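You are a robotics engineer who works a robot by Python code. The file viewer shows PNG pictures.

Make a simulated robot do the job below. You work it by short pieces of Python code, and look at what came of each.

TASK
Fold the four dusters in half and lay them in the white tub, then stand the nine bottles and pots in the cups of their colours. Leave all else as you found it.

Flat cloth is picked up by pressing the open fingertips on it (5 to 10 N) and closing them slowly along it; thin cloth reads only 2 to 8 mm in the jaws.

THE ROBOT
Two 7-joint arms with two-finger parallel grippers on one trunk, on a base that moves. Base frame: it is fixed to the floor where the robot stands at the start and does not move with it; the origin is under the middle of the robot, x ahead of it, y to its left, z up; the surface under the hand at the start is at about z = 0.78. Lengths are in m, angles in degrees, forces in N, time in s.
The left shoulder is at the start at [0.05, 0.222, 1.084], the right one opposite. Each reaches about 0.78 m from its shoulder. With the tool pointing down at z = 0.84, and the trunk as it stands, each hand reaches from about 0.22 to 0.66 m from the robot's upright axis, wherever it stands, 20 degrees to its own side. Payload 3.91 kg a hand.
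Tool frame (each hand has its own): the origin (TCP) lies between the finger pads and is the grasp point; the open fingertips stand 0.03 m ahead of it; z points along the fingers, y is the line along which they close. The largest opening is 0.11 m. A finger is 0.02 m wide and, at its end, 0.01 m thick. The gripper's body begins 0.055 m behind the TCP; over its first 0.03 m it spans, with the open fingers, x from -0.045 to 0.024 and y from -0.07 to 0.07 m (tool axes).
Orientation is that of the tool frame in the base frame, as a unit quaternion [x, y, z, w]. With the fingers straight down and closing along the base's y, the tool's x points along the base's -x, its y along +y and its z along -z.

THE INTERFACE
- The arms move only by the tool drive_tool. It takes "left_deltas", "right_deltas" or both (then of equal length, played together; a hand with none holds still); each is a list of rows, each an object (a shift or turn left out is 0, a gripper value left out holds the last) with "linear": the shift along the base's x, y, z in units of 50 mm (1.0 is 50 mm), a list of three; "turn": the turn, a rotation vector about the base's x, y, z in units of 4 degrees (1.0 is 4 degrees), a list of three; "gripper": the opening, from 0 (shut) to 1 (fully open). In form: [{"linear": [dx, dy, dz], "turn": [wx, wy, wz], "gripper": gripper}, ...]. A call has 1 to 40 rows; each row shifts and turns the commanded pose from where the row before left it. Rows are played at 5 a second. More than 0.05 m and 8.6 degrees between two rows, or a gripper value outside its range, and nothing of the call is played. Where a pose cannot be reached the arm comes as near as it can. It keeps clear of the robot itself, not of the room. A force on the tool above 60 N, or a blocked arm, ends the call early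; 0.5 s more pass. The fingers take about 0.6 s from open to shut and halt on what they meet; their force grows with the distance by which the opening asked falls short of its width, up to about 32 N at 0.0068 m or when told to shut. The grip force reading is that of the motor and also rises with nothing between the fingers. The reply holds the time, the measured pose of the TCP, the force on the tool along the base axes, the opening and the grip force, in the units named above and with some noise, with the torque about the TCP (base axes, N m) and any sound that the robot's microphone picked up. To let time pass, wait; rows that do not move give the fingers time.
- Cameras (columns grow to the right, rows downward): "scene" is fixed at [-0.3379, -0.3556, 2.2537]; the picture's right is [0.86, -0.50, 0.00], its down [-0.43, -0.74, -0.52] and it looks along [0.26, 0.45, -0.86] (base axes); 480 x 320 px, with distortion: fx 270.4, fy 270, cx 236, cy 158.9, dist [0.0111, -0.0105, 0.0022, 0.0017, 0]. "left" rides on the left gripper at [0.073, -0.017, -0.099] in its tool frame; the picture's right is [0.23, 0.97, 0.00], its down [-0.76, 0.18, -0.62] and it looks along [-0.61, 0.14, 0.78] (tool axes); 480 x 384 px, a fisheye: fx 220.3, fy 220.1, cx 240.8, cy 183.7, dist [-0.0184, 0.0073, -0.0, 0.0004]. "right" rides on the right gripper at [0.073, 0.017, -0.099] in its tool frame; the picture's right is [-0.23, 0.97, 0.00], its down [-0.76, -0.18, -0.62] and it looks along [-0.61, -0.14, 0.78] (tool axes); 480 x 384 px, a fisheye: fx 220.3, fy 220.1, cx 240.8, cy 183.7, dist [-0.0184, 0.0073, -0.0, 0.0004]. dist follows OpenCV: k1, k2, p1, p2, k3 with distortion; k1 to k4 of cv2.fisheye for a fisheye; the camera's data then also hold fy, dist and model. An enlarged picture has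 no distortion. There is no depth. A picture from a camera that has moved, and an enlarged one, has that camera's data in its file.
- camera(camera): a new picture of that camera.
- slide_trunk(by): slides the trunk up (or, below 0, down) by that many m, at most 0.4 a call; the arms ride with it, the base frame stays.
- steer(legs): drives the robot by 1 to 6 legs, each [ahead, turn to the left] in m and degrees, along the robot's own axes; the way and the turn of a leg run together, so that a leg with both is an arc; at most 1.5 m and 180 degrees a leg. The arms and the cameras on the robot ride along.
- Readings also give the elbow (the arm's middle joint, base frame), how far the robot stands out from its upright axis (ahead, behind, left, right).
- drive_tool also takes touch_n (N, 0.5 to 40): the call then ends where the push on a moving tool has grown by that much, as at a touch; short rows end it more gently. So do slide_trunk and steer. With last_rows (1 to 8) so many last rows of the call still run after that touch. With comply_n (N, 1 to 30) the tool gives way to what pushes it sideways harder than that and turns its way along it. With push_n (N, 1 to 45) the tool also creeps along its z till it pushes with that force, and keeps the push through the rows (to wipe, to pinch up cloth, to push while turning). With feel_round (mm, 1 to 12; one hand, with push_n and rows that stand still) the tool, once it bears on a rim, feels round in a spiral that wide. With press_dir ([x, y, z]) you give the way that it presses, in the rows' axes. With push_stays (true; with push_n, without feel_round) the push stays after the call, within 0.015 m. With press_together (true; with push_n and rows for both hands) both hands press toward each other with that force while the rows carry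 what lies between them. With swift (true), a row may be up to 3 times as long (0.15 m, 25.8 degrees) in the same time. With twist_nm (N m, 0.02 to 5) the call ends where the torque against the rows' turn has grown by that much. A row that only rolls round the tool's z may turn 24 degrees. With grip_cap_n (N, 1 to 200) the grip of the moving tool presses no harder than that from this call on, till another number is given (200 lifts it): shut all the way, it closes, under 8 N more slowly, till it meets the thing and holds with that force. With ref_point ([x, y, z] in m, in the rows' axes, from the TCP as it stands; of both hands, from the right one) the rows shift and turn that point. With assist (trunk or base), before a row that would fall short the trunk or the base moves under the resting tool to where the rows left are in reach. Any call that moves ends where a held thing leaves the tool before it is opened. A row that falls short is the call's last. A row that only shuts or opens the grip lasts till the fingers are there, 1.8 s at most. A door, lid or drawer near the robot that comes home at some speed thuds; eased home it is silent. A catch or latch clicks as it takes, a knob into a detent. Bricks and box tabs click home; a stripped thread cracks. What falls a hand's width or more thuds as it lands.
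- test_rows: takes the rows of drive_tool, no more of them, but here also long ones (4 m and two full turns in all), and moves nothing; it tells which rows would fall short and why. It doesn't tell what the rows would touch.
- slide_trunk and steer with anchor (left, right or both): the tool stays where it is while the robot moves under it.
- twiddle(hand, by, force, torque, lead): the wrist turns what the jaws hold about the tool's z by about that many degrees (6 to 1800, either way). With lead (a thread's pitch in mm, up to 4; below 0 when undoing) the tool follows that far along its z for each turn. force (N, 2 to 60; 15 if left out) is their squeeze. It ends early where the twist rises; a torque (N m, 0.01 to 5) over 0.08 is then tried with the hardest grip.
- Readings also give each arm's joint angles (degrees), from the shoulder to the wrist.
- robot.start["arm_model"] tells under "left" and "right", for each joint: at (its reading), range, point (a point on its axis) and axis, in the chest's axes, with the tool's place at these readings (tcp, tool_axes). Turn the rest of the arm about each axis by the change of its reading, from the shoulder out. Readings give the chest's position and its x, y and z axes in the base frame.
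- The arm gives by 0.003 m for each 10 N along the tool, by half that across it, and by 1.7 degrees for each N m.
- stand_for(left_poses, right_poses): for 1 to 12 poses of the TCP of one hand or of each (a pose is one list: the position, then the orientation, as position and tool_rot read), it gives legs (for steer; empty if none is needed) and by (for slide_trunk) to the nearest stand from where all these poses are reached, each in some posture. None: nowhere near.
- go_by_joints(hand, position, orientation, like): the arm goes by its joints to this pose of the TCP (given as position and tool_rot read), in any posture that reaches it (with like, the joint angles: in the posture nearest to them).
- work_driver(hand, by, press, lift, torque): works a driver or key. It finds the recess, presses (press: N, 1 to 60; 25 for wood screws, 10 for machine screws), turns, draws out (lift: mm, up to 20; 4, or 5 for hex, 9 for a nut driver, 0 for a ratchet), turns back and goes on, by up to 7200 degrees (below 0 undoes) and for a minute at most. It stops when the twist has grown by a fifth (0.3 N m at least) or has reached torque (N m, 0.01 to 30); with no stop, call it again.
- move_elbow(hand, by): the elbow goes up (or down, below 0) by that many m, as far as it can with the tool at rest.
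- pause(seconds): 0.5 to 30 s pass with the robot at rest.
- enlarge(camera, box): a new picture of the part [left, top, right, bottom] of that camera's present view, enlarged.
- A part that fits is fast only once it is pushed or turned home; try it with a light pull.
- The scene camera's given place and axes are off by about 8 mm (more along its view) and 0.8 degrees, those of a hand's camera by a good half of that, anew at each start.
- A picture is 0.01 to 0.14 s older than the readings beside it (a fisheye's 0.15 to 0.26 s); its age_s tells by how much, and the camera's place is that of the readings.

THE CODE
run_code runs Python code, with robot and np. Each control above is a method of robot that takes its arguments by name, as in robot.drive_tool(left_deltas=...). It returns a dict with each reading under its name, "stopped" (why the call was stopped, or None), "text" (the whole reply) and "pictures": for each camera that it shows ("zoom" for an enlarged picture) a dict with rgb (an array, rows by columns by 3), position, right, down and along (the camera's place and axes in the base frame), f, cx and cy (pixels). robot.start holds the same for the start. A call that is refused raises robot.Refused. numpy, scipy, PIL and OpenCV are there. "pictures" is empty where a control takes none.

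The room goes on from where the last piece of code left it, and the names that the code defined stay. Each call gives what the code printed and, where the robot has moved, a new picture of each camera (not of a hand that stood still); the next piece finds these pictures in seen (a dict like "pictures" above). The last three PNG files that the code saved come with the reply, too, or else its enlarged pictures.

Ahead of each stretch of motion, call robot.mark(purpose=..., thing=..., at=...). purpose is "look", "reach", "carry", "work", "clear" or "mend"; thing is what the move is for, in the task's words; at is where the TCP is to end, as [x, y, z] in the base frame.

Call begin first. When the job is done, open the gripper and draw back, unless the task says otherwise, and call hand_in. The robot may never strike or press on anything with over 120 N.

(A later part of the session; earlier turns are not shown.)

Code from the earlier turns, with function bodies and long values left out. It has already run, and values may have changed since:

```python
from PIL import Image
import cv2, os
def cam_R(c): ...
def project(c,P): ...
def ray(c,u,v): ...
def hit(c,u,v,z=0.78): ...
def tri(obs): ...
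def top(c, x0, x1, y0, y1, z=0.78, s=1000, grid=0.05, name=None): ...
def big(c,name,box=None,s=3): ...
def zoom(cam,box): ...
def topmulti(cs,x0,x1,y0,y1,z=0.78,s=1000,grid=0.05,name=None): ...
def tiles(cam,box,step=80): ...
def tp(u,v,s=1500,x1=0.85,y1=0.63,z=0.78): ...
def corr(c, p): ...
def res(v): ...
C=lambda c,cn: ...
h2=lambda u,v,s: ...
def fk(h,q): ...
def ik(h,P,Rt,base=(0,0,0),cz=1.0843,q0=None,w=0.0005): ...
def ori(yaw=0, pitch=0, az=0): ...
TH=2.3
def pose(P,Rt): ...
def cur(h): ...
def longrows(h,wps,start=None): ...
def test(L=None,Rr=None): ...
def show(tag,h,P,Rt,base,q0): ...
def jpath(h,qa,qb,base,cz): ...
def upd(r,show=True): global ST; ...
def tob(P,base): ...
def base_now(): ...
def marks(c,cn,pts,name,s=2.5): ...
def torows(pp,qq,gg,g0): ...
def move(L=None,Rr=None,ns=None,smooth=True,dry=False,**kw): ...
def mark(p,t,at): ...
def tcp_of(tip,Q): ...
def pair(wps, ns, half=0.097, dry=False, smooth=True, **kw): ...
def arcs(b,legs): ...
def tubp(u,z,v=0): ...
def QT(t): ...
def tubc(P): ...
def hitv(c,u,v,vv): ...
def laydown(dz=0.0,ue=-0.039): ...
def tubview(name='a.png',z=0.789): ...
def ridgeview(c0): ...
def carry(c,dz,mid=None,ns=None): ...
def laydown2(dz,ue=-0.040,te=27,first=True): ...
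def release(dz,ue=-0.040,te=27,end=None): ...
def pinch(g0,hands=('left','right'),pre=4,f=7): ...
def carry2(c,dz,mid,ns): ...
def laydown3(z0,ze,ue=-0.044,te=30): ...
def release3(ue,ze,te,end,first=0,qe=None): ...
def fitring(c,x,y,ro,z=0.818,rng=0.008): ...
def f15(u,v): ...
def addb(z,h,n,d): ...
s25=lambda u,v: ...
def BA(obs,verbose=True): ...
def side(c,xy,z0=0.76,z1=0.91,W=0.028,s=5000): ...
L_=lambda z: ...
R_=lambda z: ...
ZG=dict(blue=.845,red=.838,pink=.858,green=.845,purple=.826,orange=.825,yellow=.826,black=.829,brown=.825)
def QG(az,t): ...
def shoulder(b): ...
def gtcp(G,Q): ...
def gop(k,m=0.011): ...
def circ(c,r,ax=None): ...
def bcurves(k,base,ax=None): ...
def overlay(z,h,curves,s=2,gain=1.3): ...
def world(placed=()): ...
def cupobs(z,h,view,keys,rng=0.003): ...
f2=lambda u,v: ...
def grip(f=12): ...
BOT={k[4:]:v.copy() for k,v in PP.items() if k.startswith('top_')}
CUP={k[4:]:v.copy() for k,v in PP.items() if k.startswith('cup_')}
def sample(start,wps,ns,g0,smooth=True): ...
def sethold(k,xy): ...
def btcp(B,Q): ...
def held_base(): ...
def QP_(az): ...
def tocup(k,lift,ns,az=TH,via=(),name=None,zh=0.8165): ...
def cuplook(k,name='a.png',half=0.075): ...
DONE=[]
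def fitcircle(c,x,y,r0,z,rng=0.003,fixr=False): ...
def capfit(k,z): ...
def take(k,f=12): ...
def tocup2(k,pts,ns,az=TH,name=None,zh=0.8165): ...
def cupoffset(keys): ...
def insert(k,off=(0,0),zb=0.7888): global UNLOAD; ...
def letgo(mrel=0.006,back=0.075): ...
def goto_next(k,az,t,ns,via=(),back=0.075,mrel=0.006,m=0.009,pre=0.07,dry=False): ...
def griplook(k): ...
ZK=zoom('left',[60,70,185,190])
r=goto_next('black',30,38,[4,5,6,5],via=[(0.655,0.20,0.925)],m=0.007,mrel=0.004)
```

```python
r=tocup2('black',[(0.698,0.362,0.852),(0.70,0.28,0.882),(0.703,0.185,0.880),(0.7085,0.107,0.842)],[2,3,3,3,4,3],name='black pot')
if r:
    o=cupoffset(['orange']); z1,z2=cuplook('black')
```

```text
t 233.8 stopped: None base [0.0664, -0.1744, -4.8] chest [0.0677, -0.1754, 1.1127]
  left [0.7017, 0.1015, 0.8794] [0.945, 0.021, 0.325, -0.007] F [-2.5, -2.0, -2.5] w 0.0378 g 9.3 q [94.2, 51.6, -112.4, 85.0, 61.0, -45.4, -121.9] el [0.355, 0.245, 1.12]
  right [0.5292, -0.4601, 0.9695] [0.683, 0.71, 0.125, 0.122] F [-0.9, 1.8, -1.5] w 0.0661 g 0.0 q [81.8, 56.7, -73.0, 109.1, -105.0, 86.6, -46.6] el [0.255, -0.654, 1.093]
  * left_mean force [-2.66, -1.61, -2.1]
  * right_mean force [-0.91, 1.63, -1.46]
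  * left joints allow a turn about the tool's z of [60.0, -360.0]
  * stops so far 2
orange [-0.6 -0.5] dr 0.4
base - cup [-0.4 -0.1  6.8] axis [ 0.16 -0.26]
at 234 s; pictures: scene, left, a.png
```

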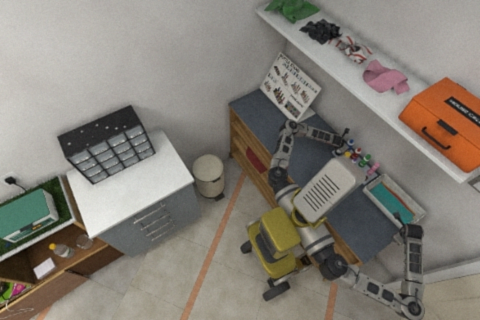

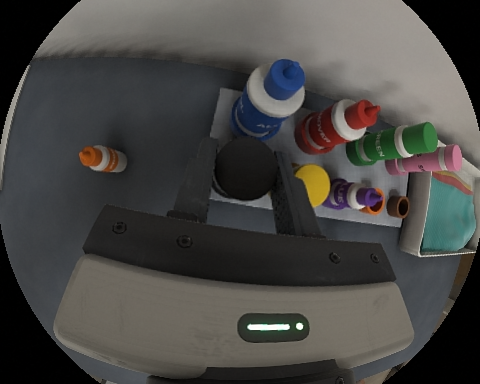

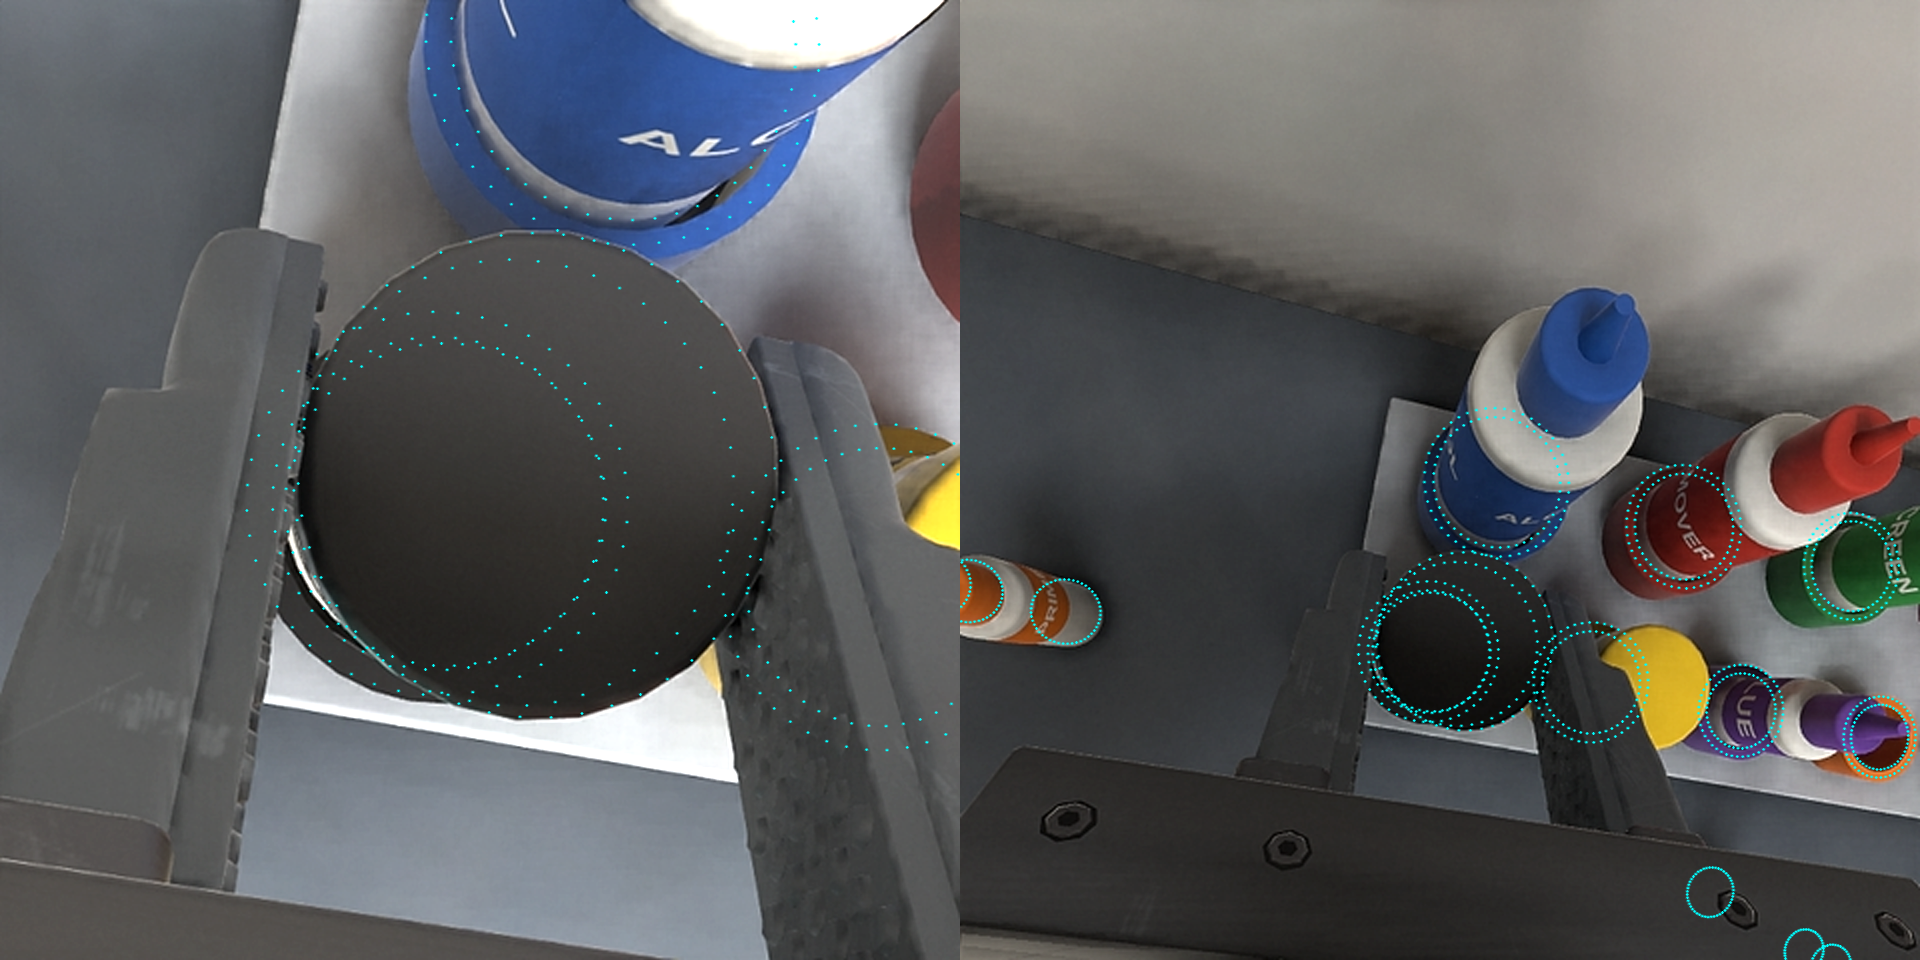

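```python
r,B=insert('black',(-0.5,-0.2))
z1,z2=cuplook('black')
```

```text
t 236.2 stopped: stopped in row 7 (left hand): the force on the tool changed by as much as was asked; the commanded pose now lies on the row's line, as far along as the tool got base [0.0664, -0.1744, -4.8] chest [0.0676, -0.1754, 1.1127]
  left [0.7017, 0.1017, 0.8547] [0.944, 0.021, 0.329, -0.007] F [-1.8, -3.7, -0.3] w 0.0378 g 10.0 q [91.0, 50.7, -112.5, 83.5, 57.6, -42.9, -119.4] el [0.358, 0.242, 1.108]
  right [0.5291, -0.4602, 0.9695] [0.683, 0.71, 0.125, 0.122] F [-0.9, 1.7, -1.3] w 0.0661 g 0.1 q [81.8, 56.7, -73.0, 109.1, -105.0, 86.6, -46.6] el [0.255, -0.654, 1.093]
  * left joints allow a turn about the tool's z of [60.0, -360.0]
  * stops so far 2
  * stopped in row 7 (left hand) the force on the tool changed by as much as was asked; the commanded pose now lies on the row's line, as far along as the tool got
base now [0.71  0.102 0.792] off cup [0.1 0.1]
base - cup [  0.1   0.1 -17.8] axis [-0.31 -0.27]
at 236 s; pictures: scene, left, a.png
```

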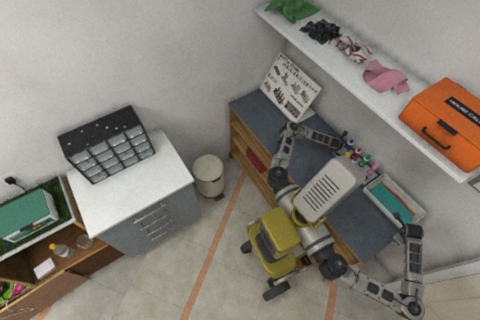

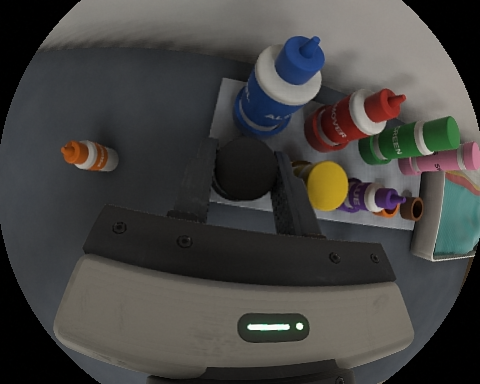

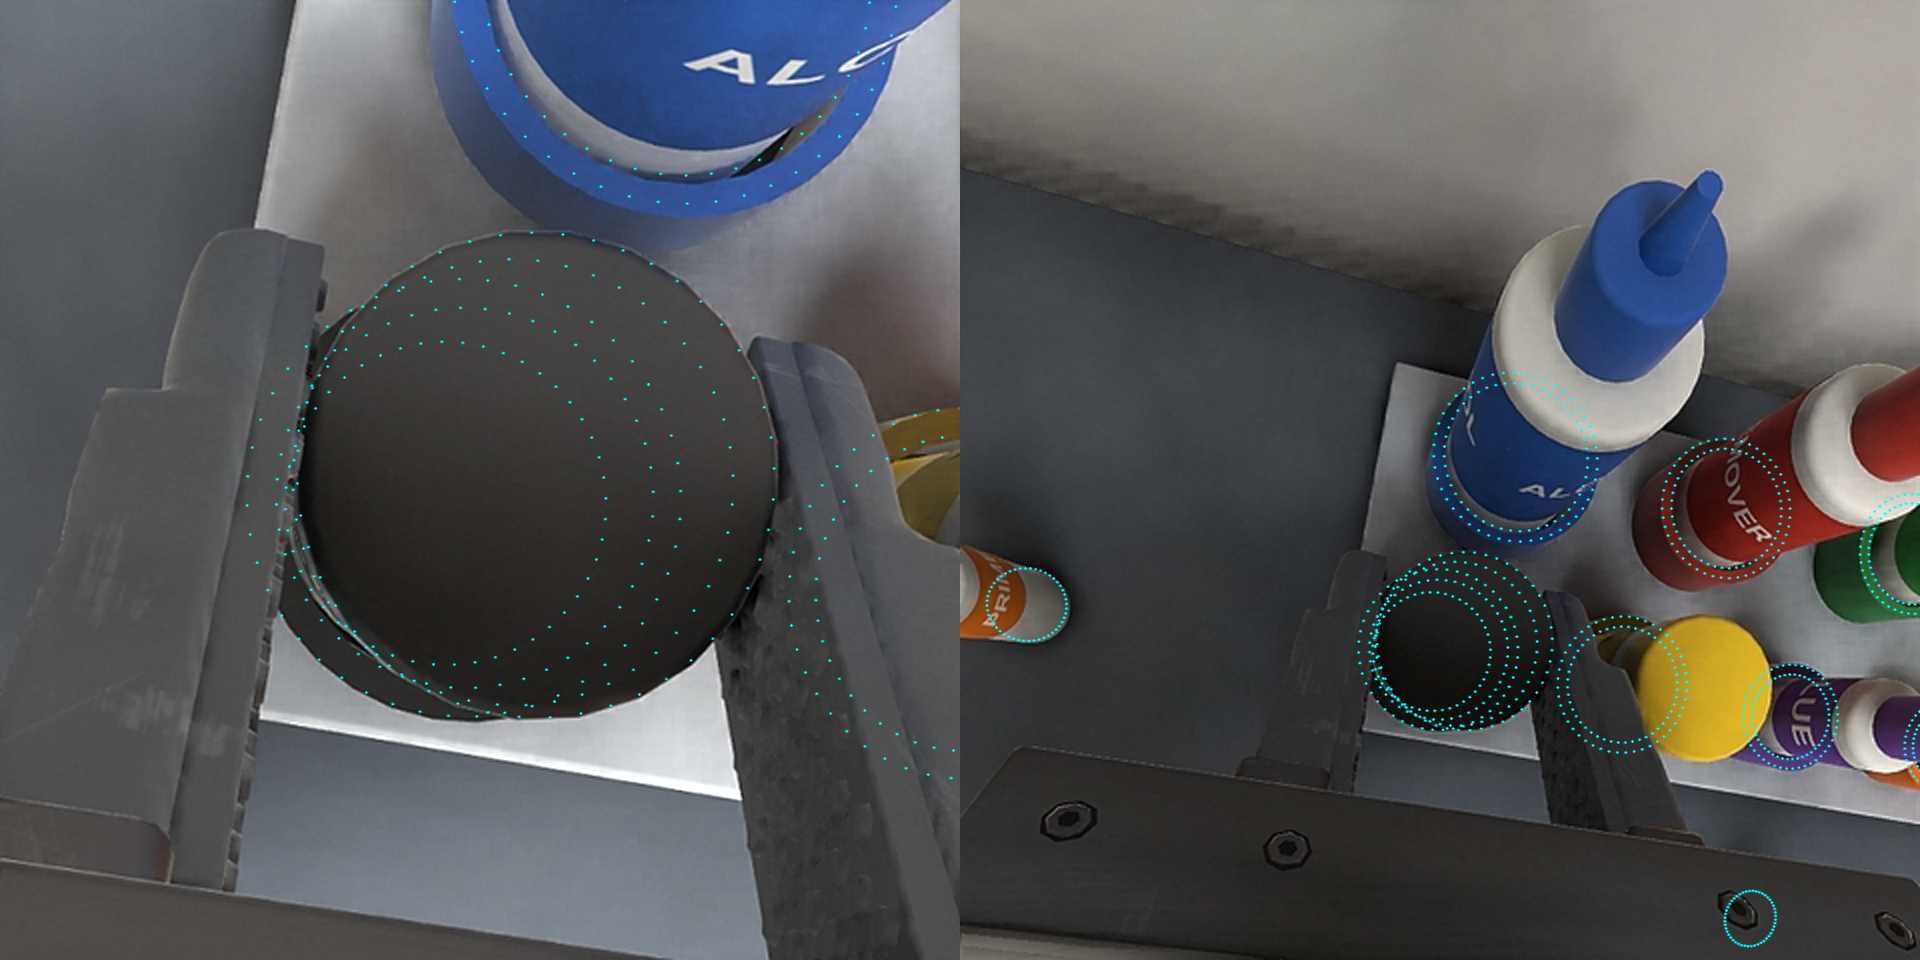

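```python
DONE.append('black'); ZG['brown']=0.826; ZG['orange']=0.826
r=goto_next('brown',TH,30,[4,3,3,5],via=[(0.625,0.03,0.91)],m=0.009,mrel=0.002)
if r: za,zb=take('brown',10)
```

```text
t 240.0 stopped: None base [0.0664, -0.1744, -4.8] chest [0.0676, -0.1755, 1.1119]
  left [0.6374, -0.0339, 0.8358] [0.967, 0.02, 0.255, -0.006] F [-2.3, -0.8, 0.7] w 0.039 g 0.0 q [89.9, 37.9, -110.8, 93.8, 57.4, -59.2, -102.5] el [0.397, 0.188, 1.104]
  right [0.5292, -0.4602, 0.9695] [0.683, 0.71, 0.125, 0.122] F [0.0, 0.9, -1.9] w 0.0661 g 0.1 q [81.9, 56.7, -72.9, 109.1, -104.9, 86.7, -46.6] el [0.255, -0.654, 1.092]
  * left joints allow a turn about the tool's z of [80.0, -360.0]
  * stops so far 2
brown cap off model -3.0 -0.5 r 6.9 (6.8)
t 241.8 stopped: None base [0.0664, -0.1744, -4.8] chest [0.0676, -0.1754, 1.1119]
  left [0.6373, -0.0335, 0.8357] [0.967, 0.021, 0.255, -0.006] F [-2.1, -0.9, 0.7] w 0.0192 g 8.3 q [89.9, 37.9, -110.8, 93.8, 57.4, -59.2, -102.5] el [0.397, 0.188, 1.104]
  right [0.5292, -0.4601, 0.9695] [0.683, 0.709, 0.126, 0.122] F [0.2, 1.0, -1.8] w 0.0661 g 0.1 q [81.9, 56.7, -72.9, 109.1, -104.9, 86.7, -46.6] el [0.255, -0.654, 1.092]
  * left_mean force [-2.17, -0.74, 0.75]
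  * right_mean force [0.17, 0.95, -1.91]
  * left joints allow a turn about the tool's z of [80.0, -360.0]
  * stops so far 2
brown cap off model -3.0 -1.6 r 6.9 (6.8)
in tool [-25.2   1.2  50.1]
at 242 s; pictures: scene, left, a.png
```

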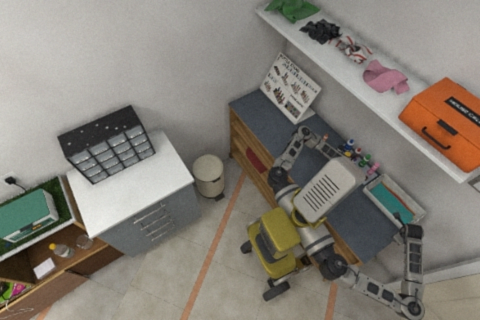

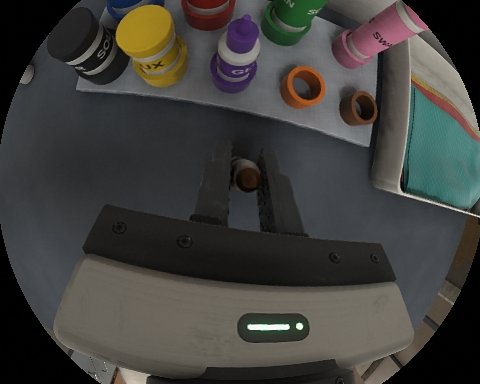

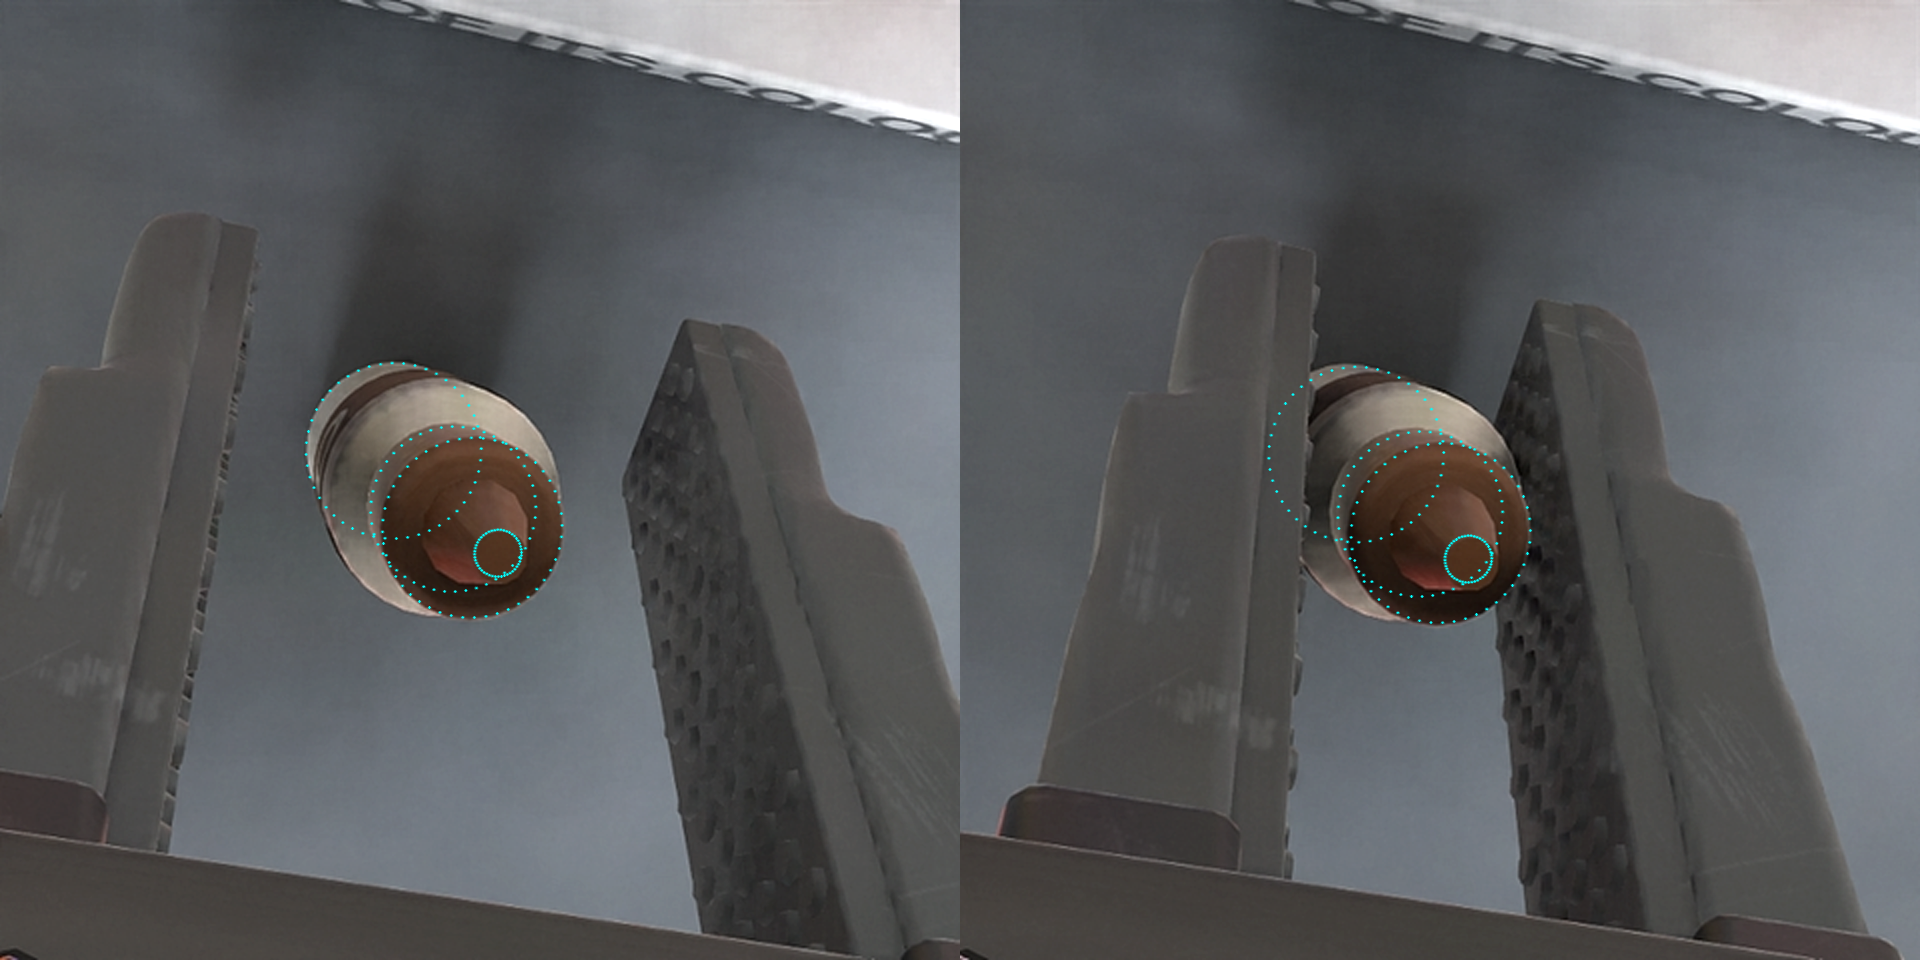

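```python
o=cupoffset(['orange','brown'])
r=tocup2('brown',[(0.648,-0.048,0.828),(0.685,-0.098,0.838),(0.7155,-0.1205,0.832)],[2,2,3,3,3])
if r:
    o=cupoffset(['orange']); z1,z2=cuplook('brown')
```

```text
orange [-0.4 -0.4] dr 0.5
brown [-0.4 -0.4] dr 0.2
t 244.9 stopped: None base [0.0664, -0.1744, -4.8] chest [0.0677, -0.1754, 1.1133]
  left [0.7159, -0.1214, 0.8729] [0.966, 0.017, 0.257, -0.004] F [-1.9, -1.4, 0.4] w 0.0192 g 8.3 q [89.2, 16.6, -104.7, 63.9, 68.6, -60.5, -115.9] el [0.432, 0.083, 1.104]
  right [0.5292, -0.4601, 0.9695] [0.683, 0.71, 0.125, 0.122] F [0.0, 0.6, -2.1] w 0.0661 g 0.1 q [81.8, 56.7, -73.0, 109.1, -105.1, 86.5, -46.6] el [0.255, -0.654, 1.093]
  * left_mean force [-2.35, -1.58, 0.62]
  * right_mean force [-0.03, 0.69, -2.14]
  * left joints allow a turn about the tool's z of [60.0, -340.0]
  * stops so far 2
orange [0.  0.1] dr 0.5
base - cup [-0.3 -0.3  7.2] axis [-0.25  0.1 ]
at 245 s; pictures: scene, left, a.png
```

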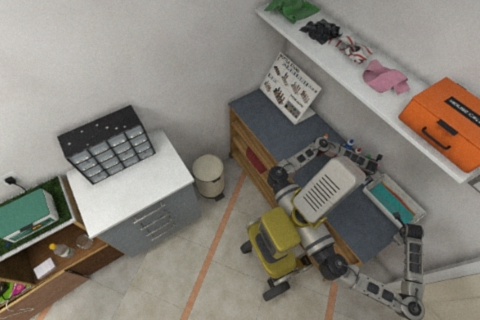

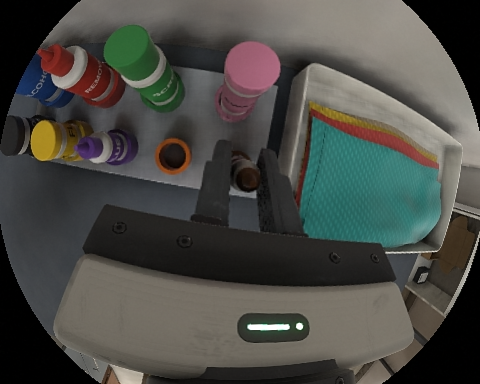

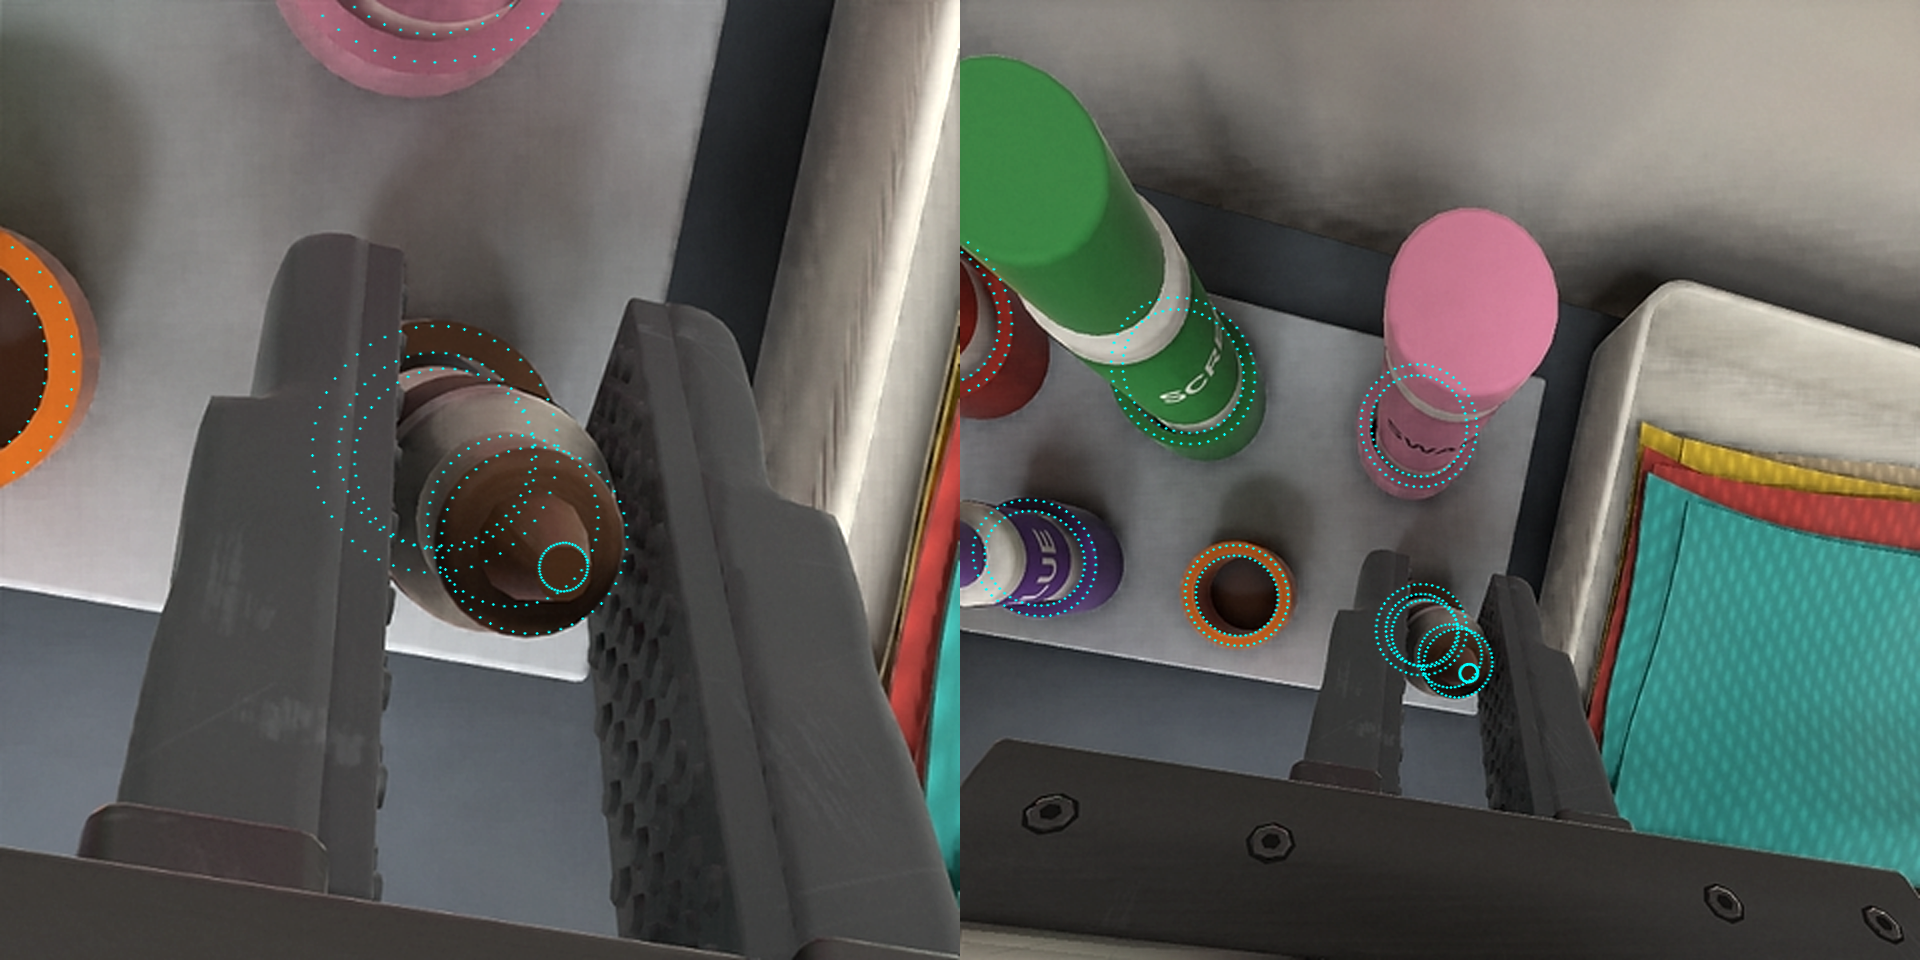

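```python
TP1=zoom('left',[285,85,460,255]); TP2=zoom('left',[385,150,460,250])
r,B=insert('brown',(-0.2,-0.2))
z1,z2=cuplook('brown')
TP3=zoom('left',[385,150,475,265]); TP4=zoom('right',[275,0,385,90]); TP5=zoom('scene',[366,172,426,232])
Image.fromarray(np.hstack([cv2.resize(z['rgb'],None,fx=1.6,fy=1.6,interpolation=cv2.INTER_CUBIC) for z in (TP2,TP3)])).save('b.png')
Image.fromarray(np.hstack([topmulti([C(z,h)],0.64,0.85,-0.50,-0.30,z=0.815,s=2600,grid=0.025) for z,h in ((TP2,'left'),(TP4,'right'),(TP5,'scene'))])).save('c.png')
```

```text
t 246.7 stopped: None base [0.0664, -0.1744, -4.8] chest [0.067, -0.1754, 1.1137]
  left [0.7158, -0.1215, 0.8474] [0.966, 0.018, 0.258, -0.003] F [-2.6, -1.4, 4.2] w 0.0192 g 8.5 q [87.3, 15.5, -107.2, 62.0, 68.1, -57.2, -114.7] el [0.432, 0.077, 1.094]
  right [0.5287, -0.4601, 0.97] [0.683, 0.709, 0.126, 0.122] F [0.3, 1.0, -1.6] w 0.0661 g 0.0 q [81.7, 56.7, -73.0, 109.1, -105.1, 86.4, -46.6] el [0.255, -0.654, 1.094]
  * left joints allow a turn about the tool's z of [60.0, -340.0]
  * stops so far 2
base now [ 0.719 -0.123  0.791] off cup [-0.3 -0.5]
base - cup [ -0.3  -0.5 -18.3] axis [-0.37  0.24]
at 247 s; pictures: scene, left, a.png, b.png, c.png
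```

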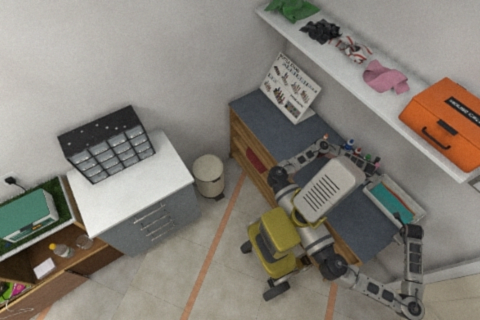

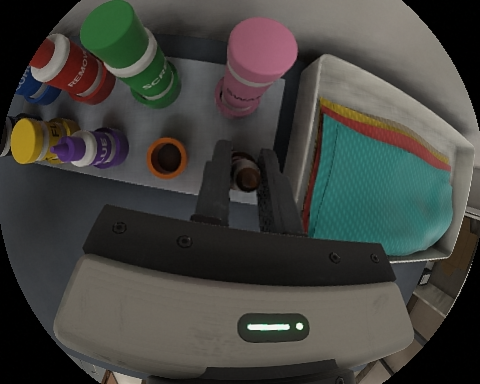

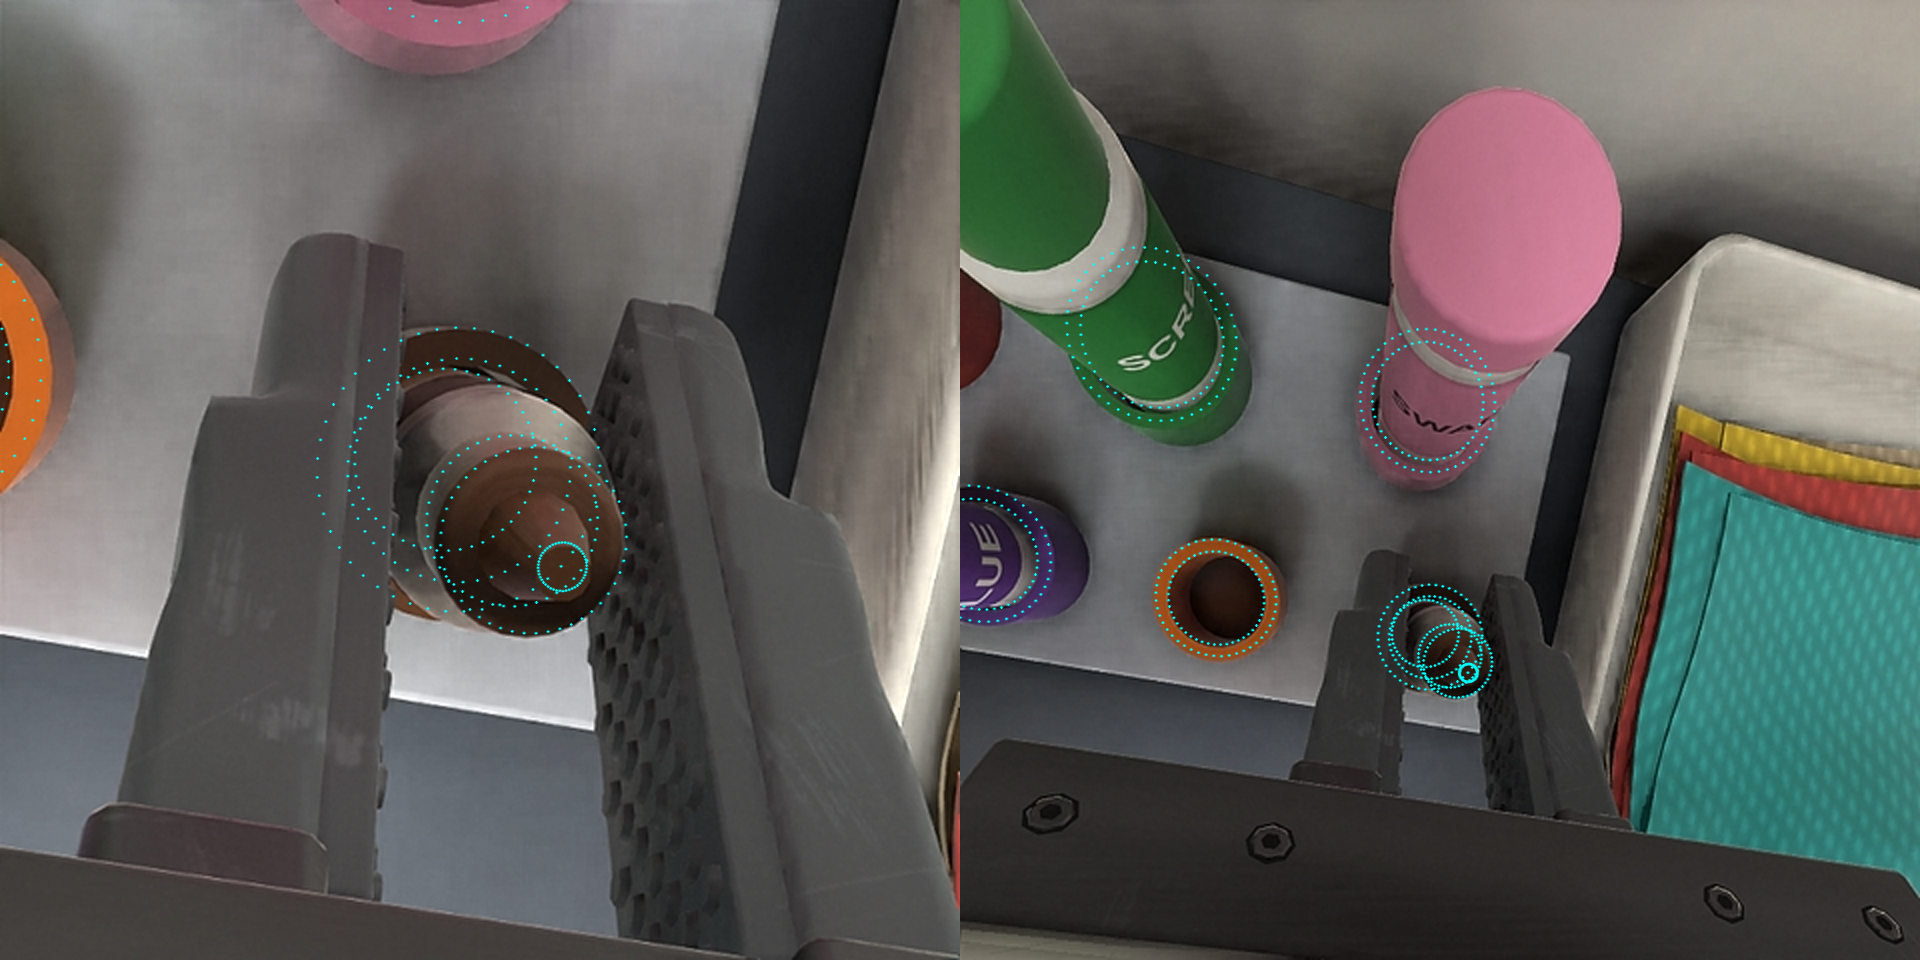

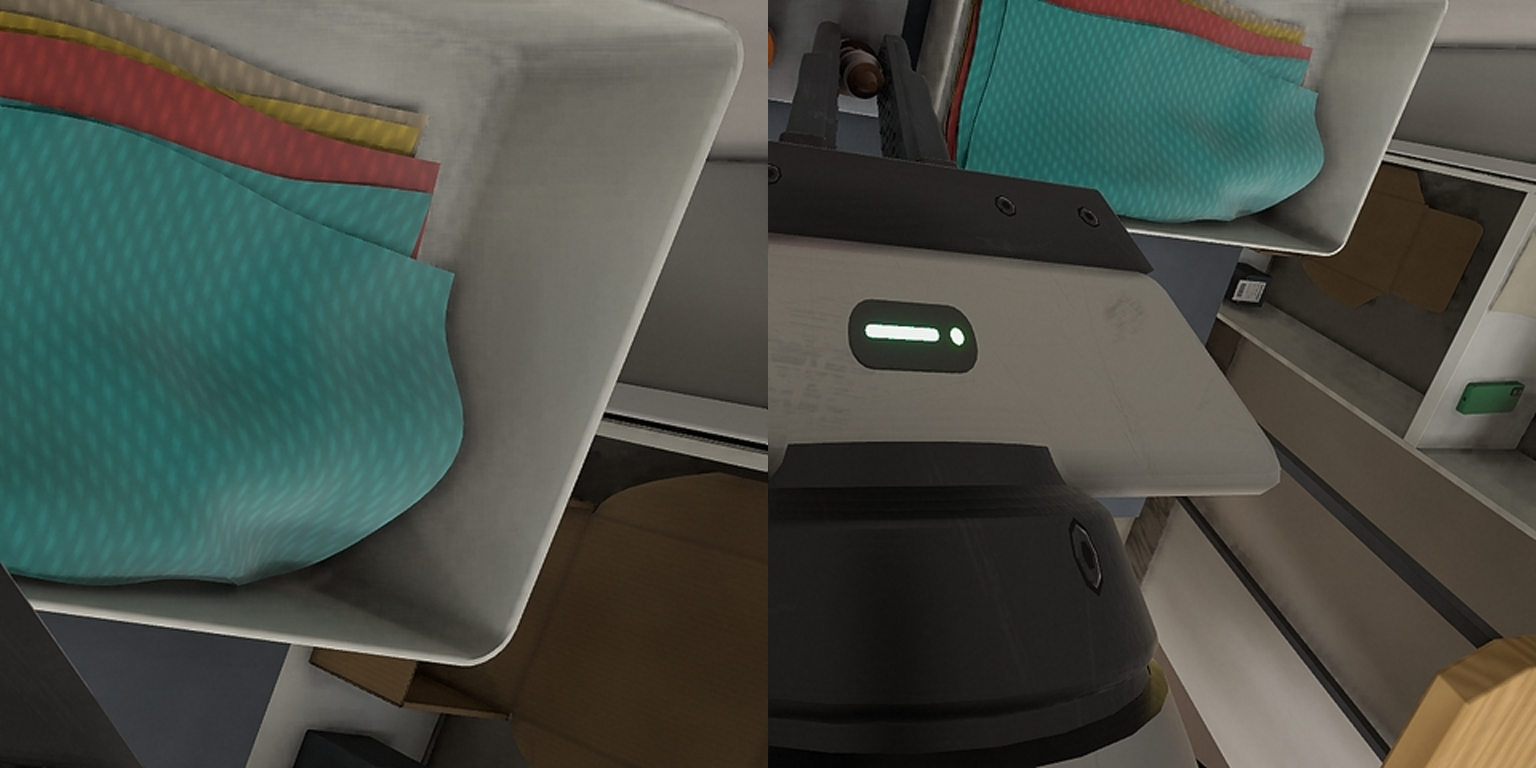

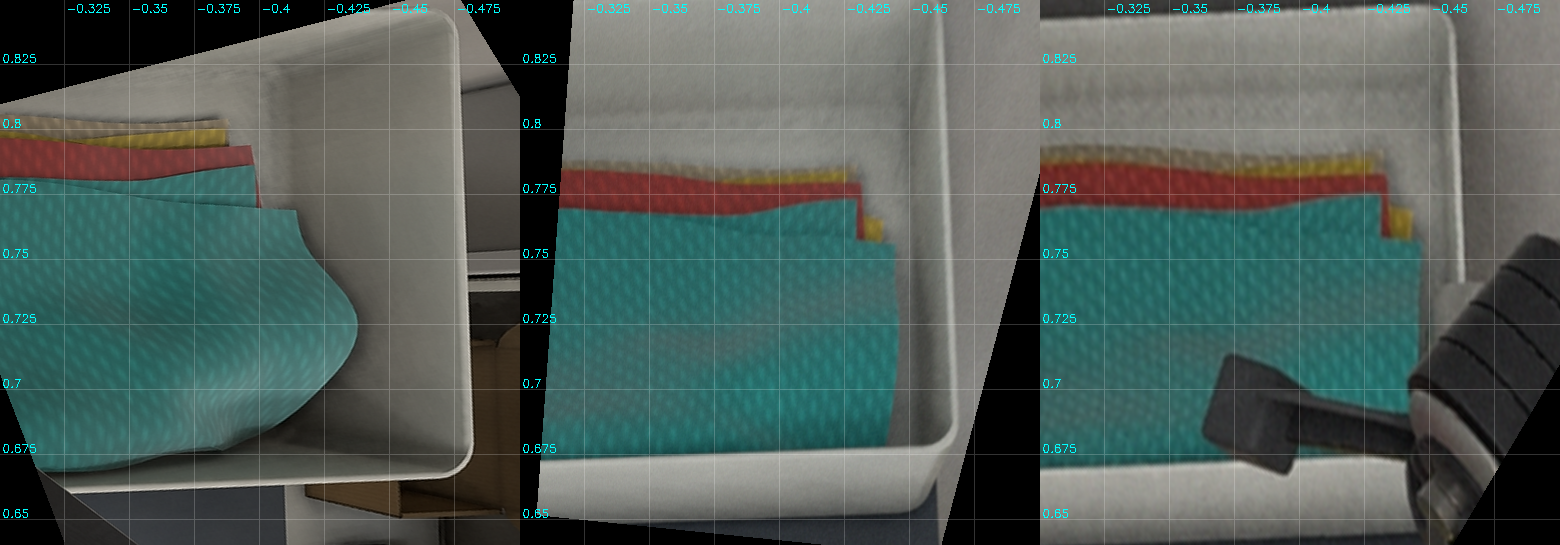

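```python
DONE.append('brown')
r=goto_next('orange',16,30,[4,5,6,5],via=[(0.655,0.06,0.925)],m=0.009,mrel=0.005)
print(r['text'] if r else None)
```

```text
t 252.1 stopped: None base [0.0664, -0.1744, -4.8] chest [0.0676, -0.1755, 1.117]
  left [0.6911, 0.2226, 0.8364] [0.957, 0.136, 0.256, -0.036] F [-2.3, -2.4, 1.1] w 0.0403 g 0.0 q [86.6, 56.3, -108.3, 70.2, 72.8, -46.4, -133.1] el [0.337, 0.262, 1.1]
  right [0.5292, -0.4602, 0.9695] [0.683, 0.709, 0.126, 0.122] F [1.0, 0.9, -0.6] w 0.0661 g 0.1 q [81.4, 56.8, -73.2, 109.2, -105.4, 86.0, -46.5] el [0.255, -0.654, 1.096]
  * left joints allow a turn about the tool's z of [40.0, -310.0]
  * stops so far 2
time: 252.1
left_position: [0.6911, 0.2226, 0.8364]
left_tool_rot: [0.957, 0.136, 0.256, -0.036]
left_force: [-2.3, -2.4, 1.1]
left_wrist_torque: [0.22, -0.38, 0.3]
left_grip_width: 0.0403
left_grip_force: 0.0
left_joint angles: [86.6, 56.3, -108.3, 70.2, 72.8, -46.4, -133.1]
left_elbow: [0.337, 0.262, 1.1]
right_position: [0.5292, -0.4602, 0.9695]
right_tool_rot: [0.683, 0.709, 0.126, 0.122]
right_force: [1.0, 0.9, -0.6]
right_wrist_torque: [-0.14, 0.02, -0.25]
right_grip_width: 0.0661
right_grip_force: 0.1
right_joint angles: [81.4, 56.8, -73.2, 109.2, -105.4, 86.0, -46.5]
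right_elbow: [0.255, -0.654, 1.096]
left joints allow a turn about the tool's z of: [40.0, -310.0]
trunk travel left (down, up): [-0.355, 0.128]
robot x, y, heading: [0.0664, -0.1744, -4.8]
stands out: [0.62, 0.29, 0.52, 0.53]
chest position: [0.0676, -0.1755, 1.117]
chest axes: [[0.9962, -0.0868, 0.0], [0.0868, 0.9962, 0.0], [0.0, 0.0, 1.0]]
stops so far: 2
at 252 s; pictures: scene, left
```

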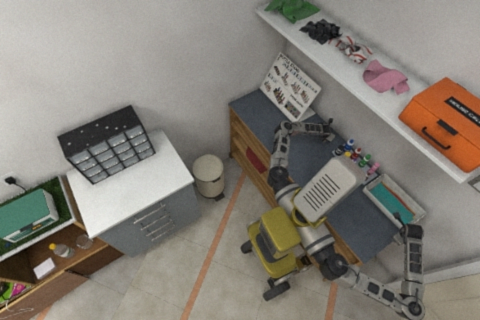

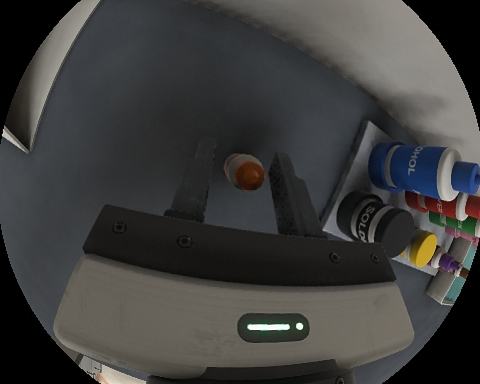

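```python
za,zb=take('orange',10)
```

```text
orange cap off model -0.9 -1.0 r 7.9 (8.0)
t 253.9 stopped: None base [0.0664, -0.1744, -4.8] chest [0.0676, -0.1754, 1.117]
  left [0.6912, 0.2226, 0.8365] [0.957, 0.136, 0.256, -0.036] F [-1.7, -2.1, 1.4] w 0.0211 g 9.0 q [86.6, 56.3, -108.3, 70.2, 72.8, -46.4, -133.1] el [0.337, 0.262, 1.1]
  right [0.5292, -0.4601, 0.9695] [0.683, 0.709, 0.126, 0.122] F [1.1, 0.9, -0.8] w 0.0661 g 0.2 q [81.3, 56.8, -73.2, 109.2, -105.4, 86.0, -46.5] el [0.255, -0.654, 1.096]
  * left_mean force [-2.16, -2.22, 1.09]
  * right_mean force [1.1, 0.98, -0.68]
  * left joints allow a turn about the tool's z of [40.0, -310.0]
  * stops so far 2
orange cap off model -0.9 -0.4 r 7.9 (8.0)
in tool [-24.2   0.5  51.6]
at 254 s; pictures: scene, left, a.png
```

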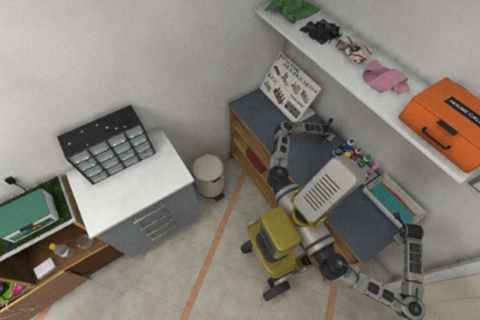

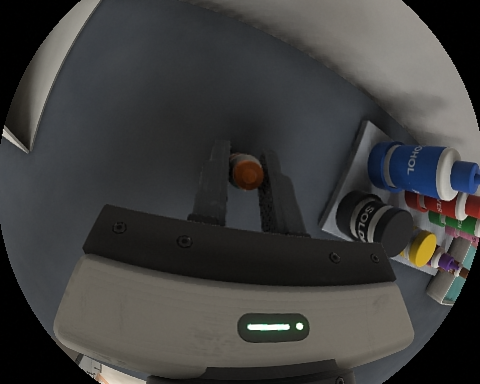

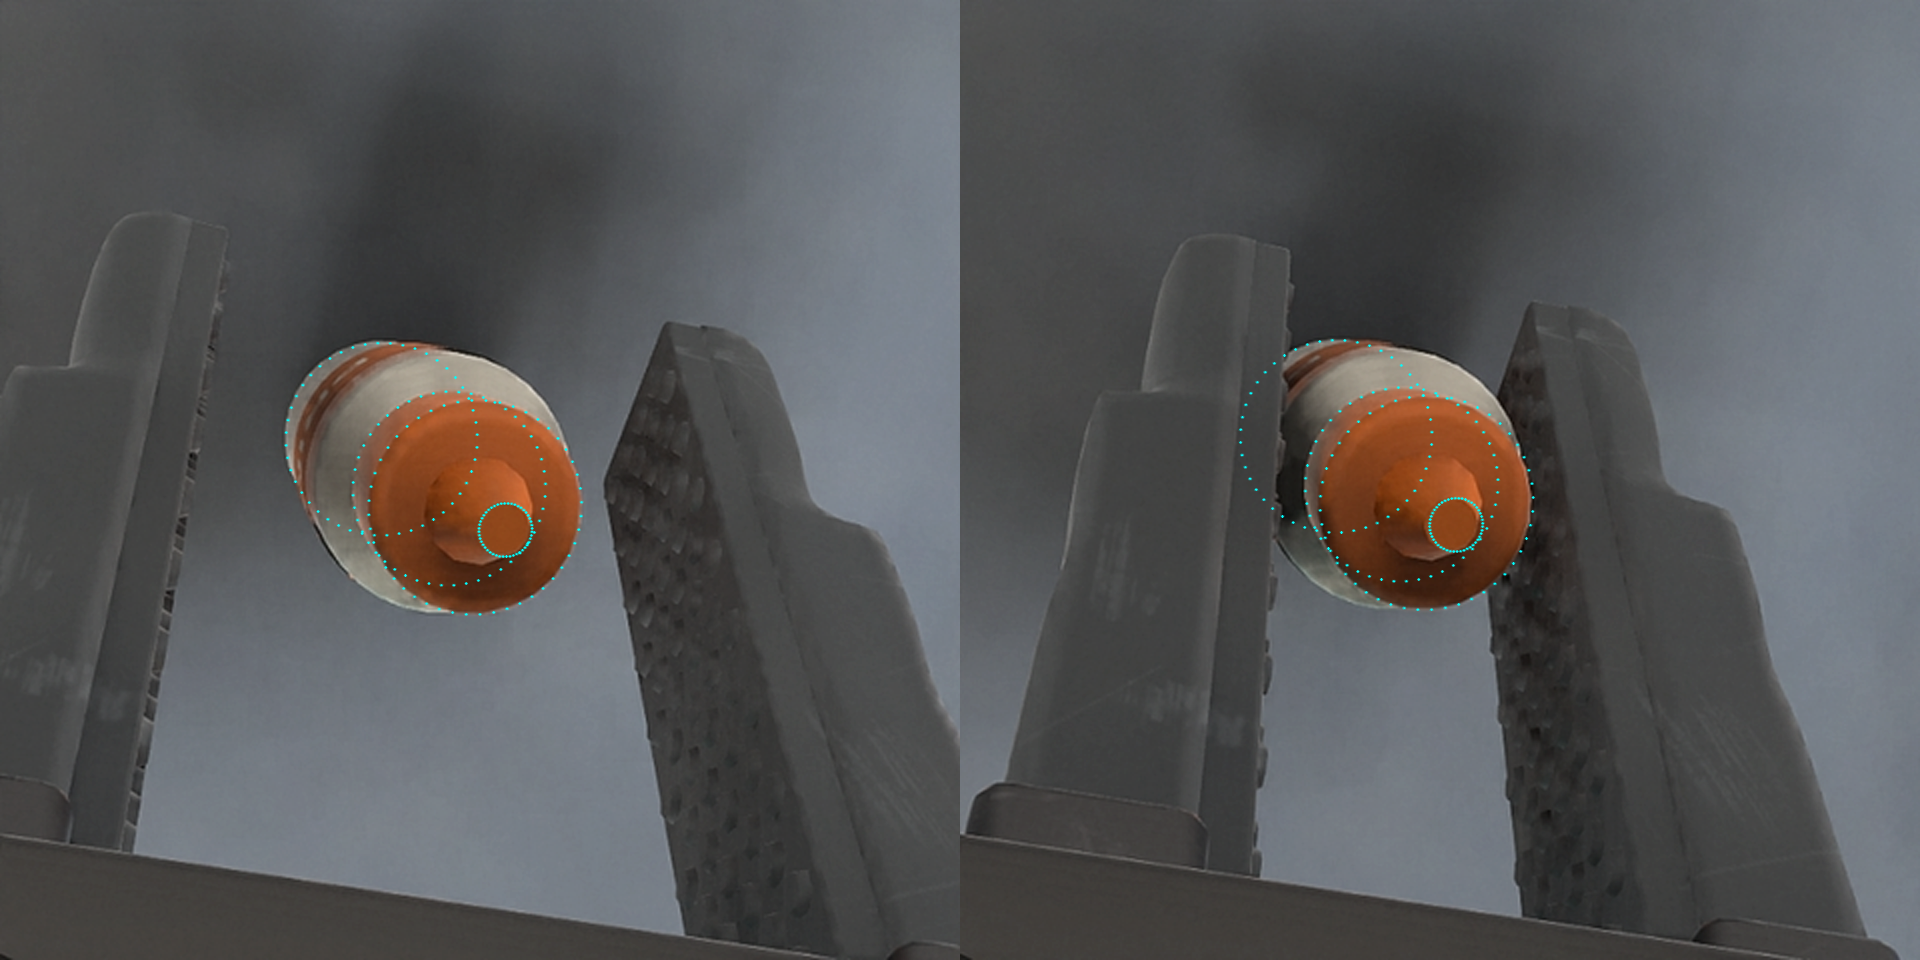

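```python
r=tocup2('orange',[(0.695,0.205,0.86),(0.70,0.10,0.895),(0.708,-0.02,0.897),(0.7155,-0.064,0.868)],[2,3,4,4,3,4])
if r: z1,z2=cuplook('orange')
```

```text
t 258.4 stopped: None base [0.0664, -0.1744, -4.8] chest [0.0676, -0.1754, 1.1167]
  left [0.7116, -0.0666, 0.8731] [0.966, 0.019, 0.259, -0.002] F [-2.4, -2.2, -1.6] w 0.0211 g 8.7 q [90.0, 25.9, -106.0, 71.4, 67.9, -58.2, -116.8] el [0.422, 0.13, 1.111]
  right [0.5292, -0.4602, 0.9696] [0.683, 0.709, 0.126, 0.122] F [1.7, 0.2, 0.0] w 0.0661 g 0.0 q [81.4, 56.8, -73.2, 109.2, -105.4, 86.1, -46.5] el [0.255, -0.654, 1.096]
  * left_mean force [-2.35, -2.15, -1.54]
  * right_mean force [1.66, 0.26, -0.21]
  * left joints allow a turn about the tool's z of [60.0, -350.0]
  * stops so far 2
base - cup [-0.4 -1.   6.6] axis [-0.08  0.3 ]
at 258 s; pictures: scene, left, a.png
```

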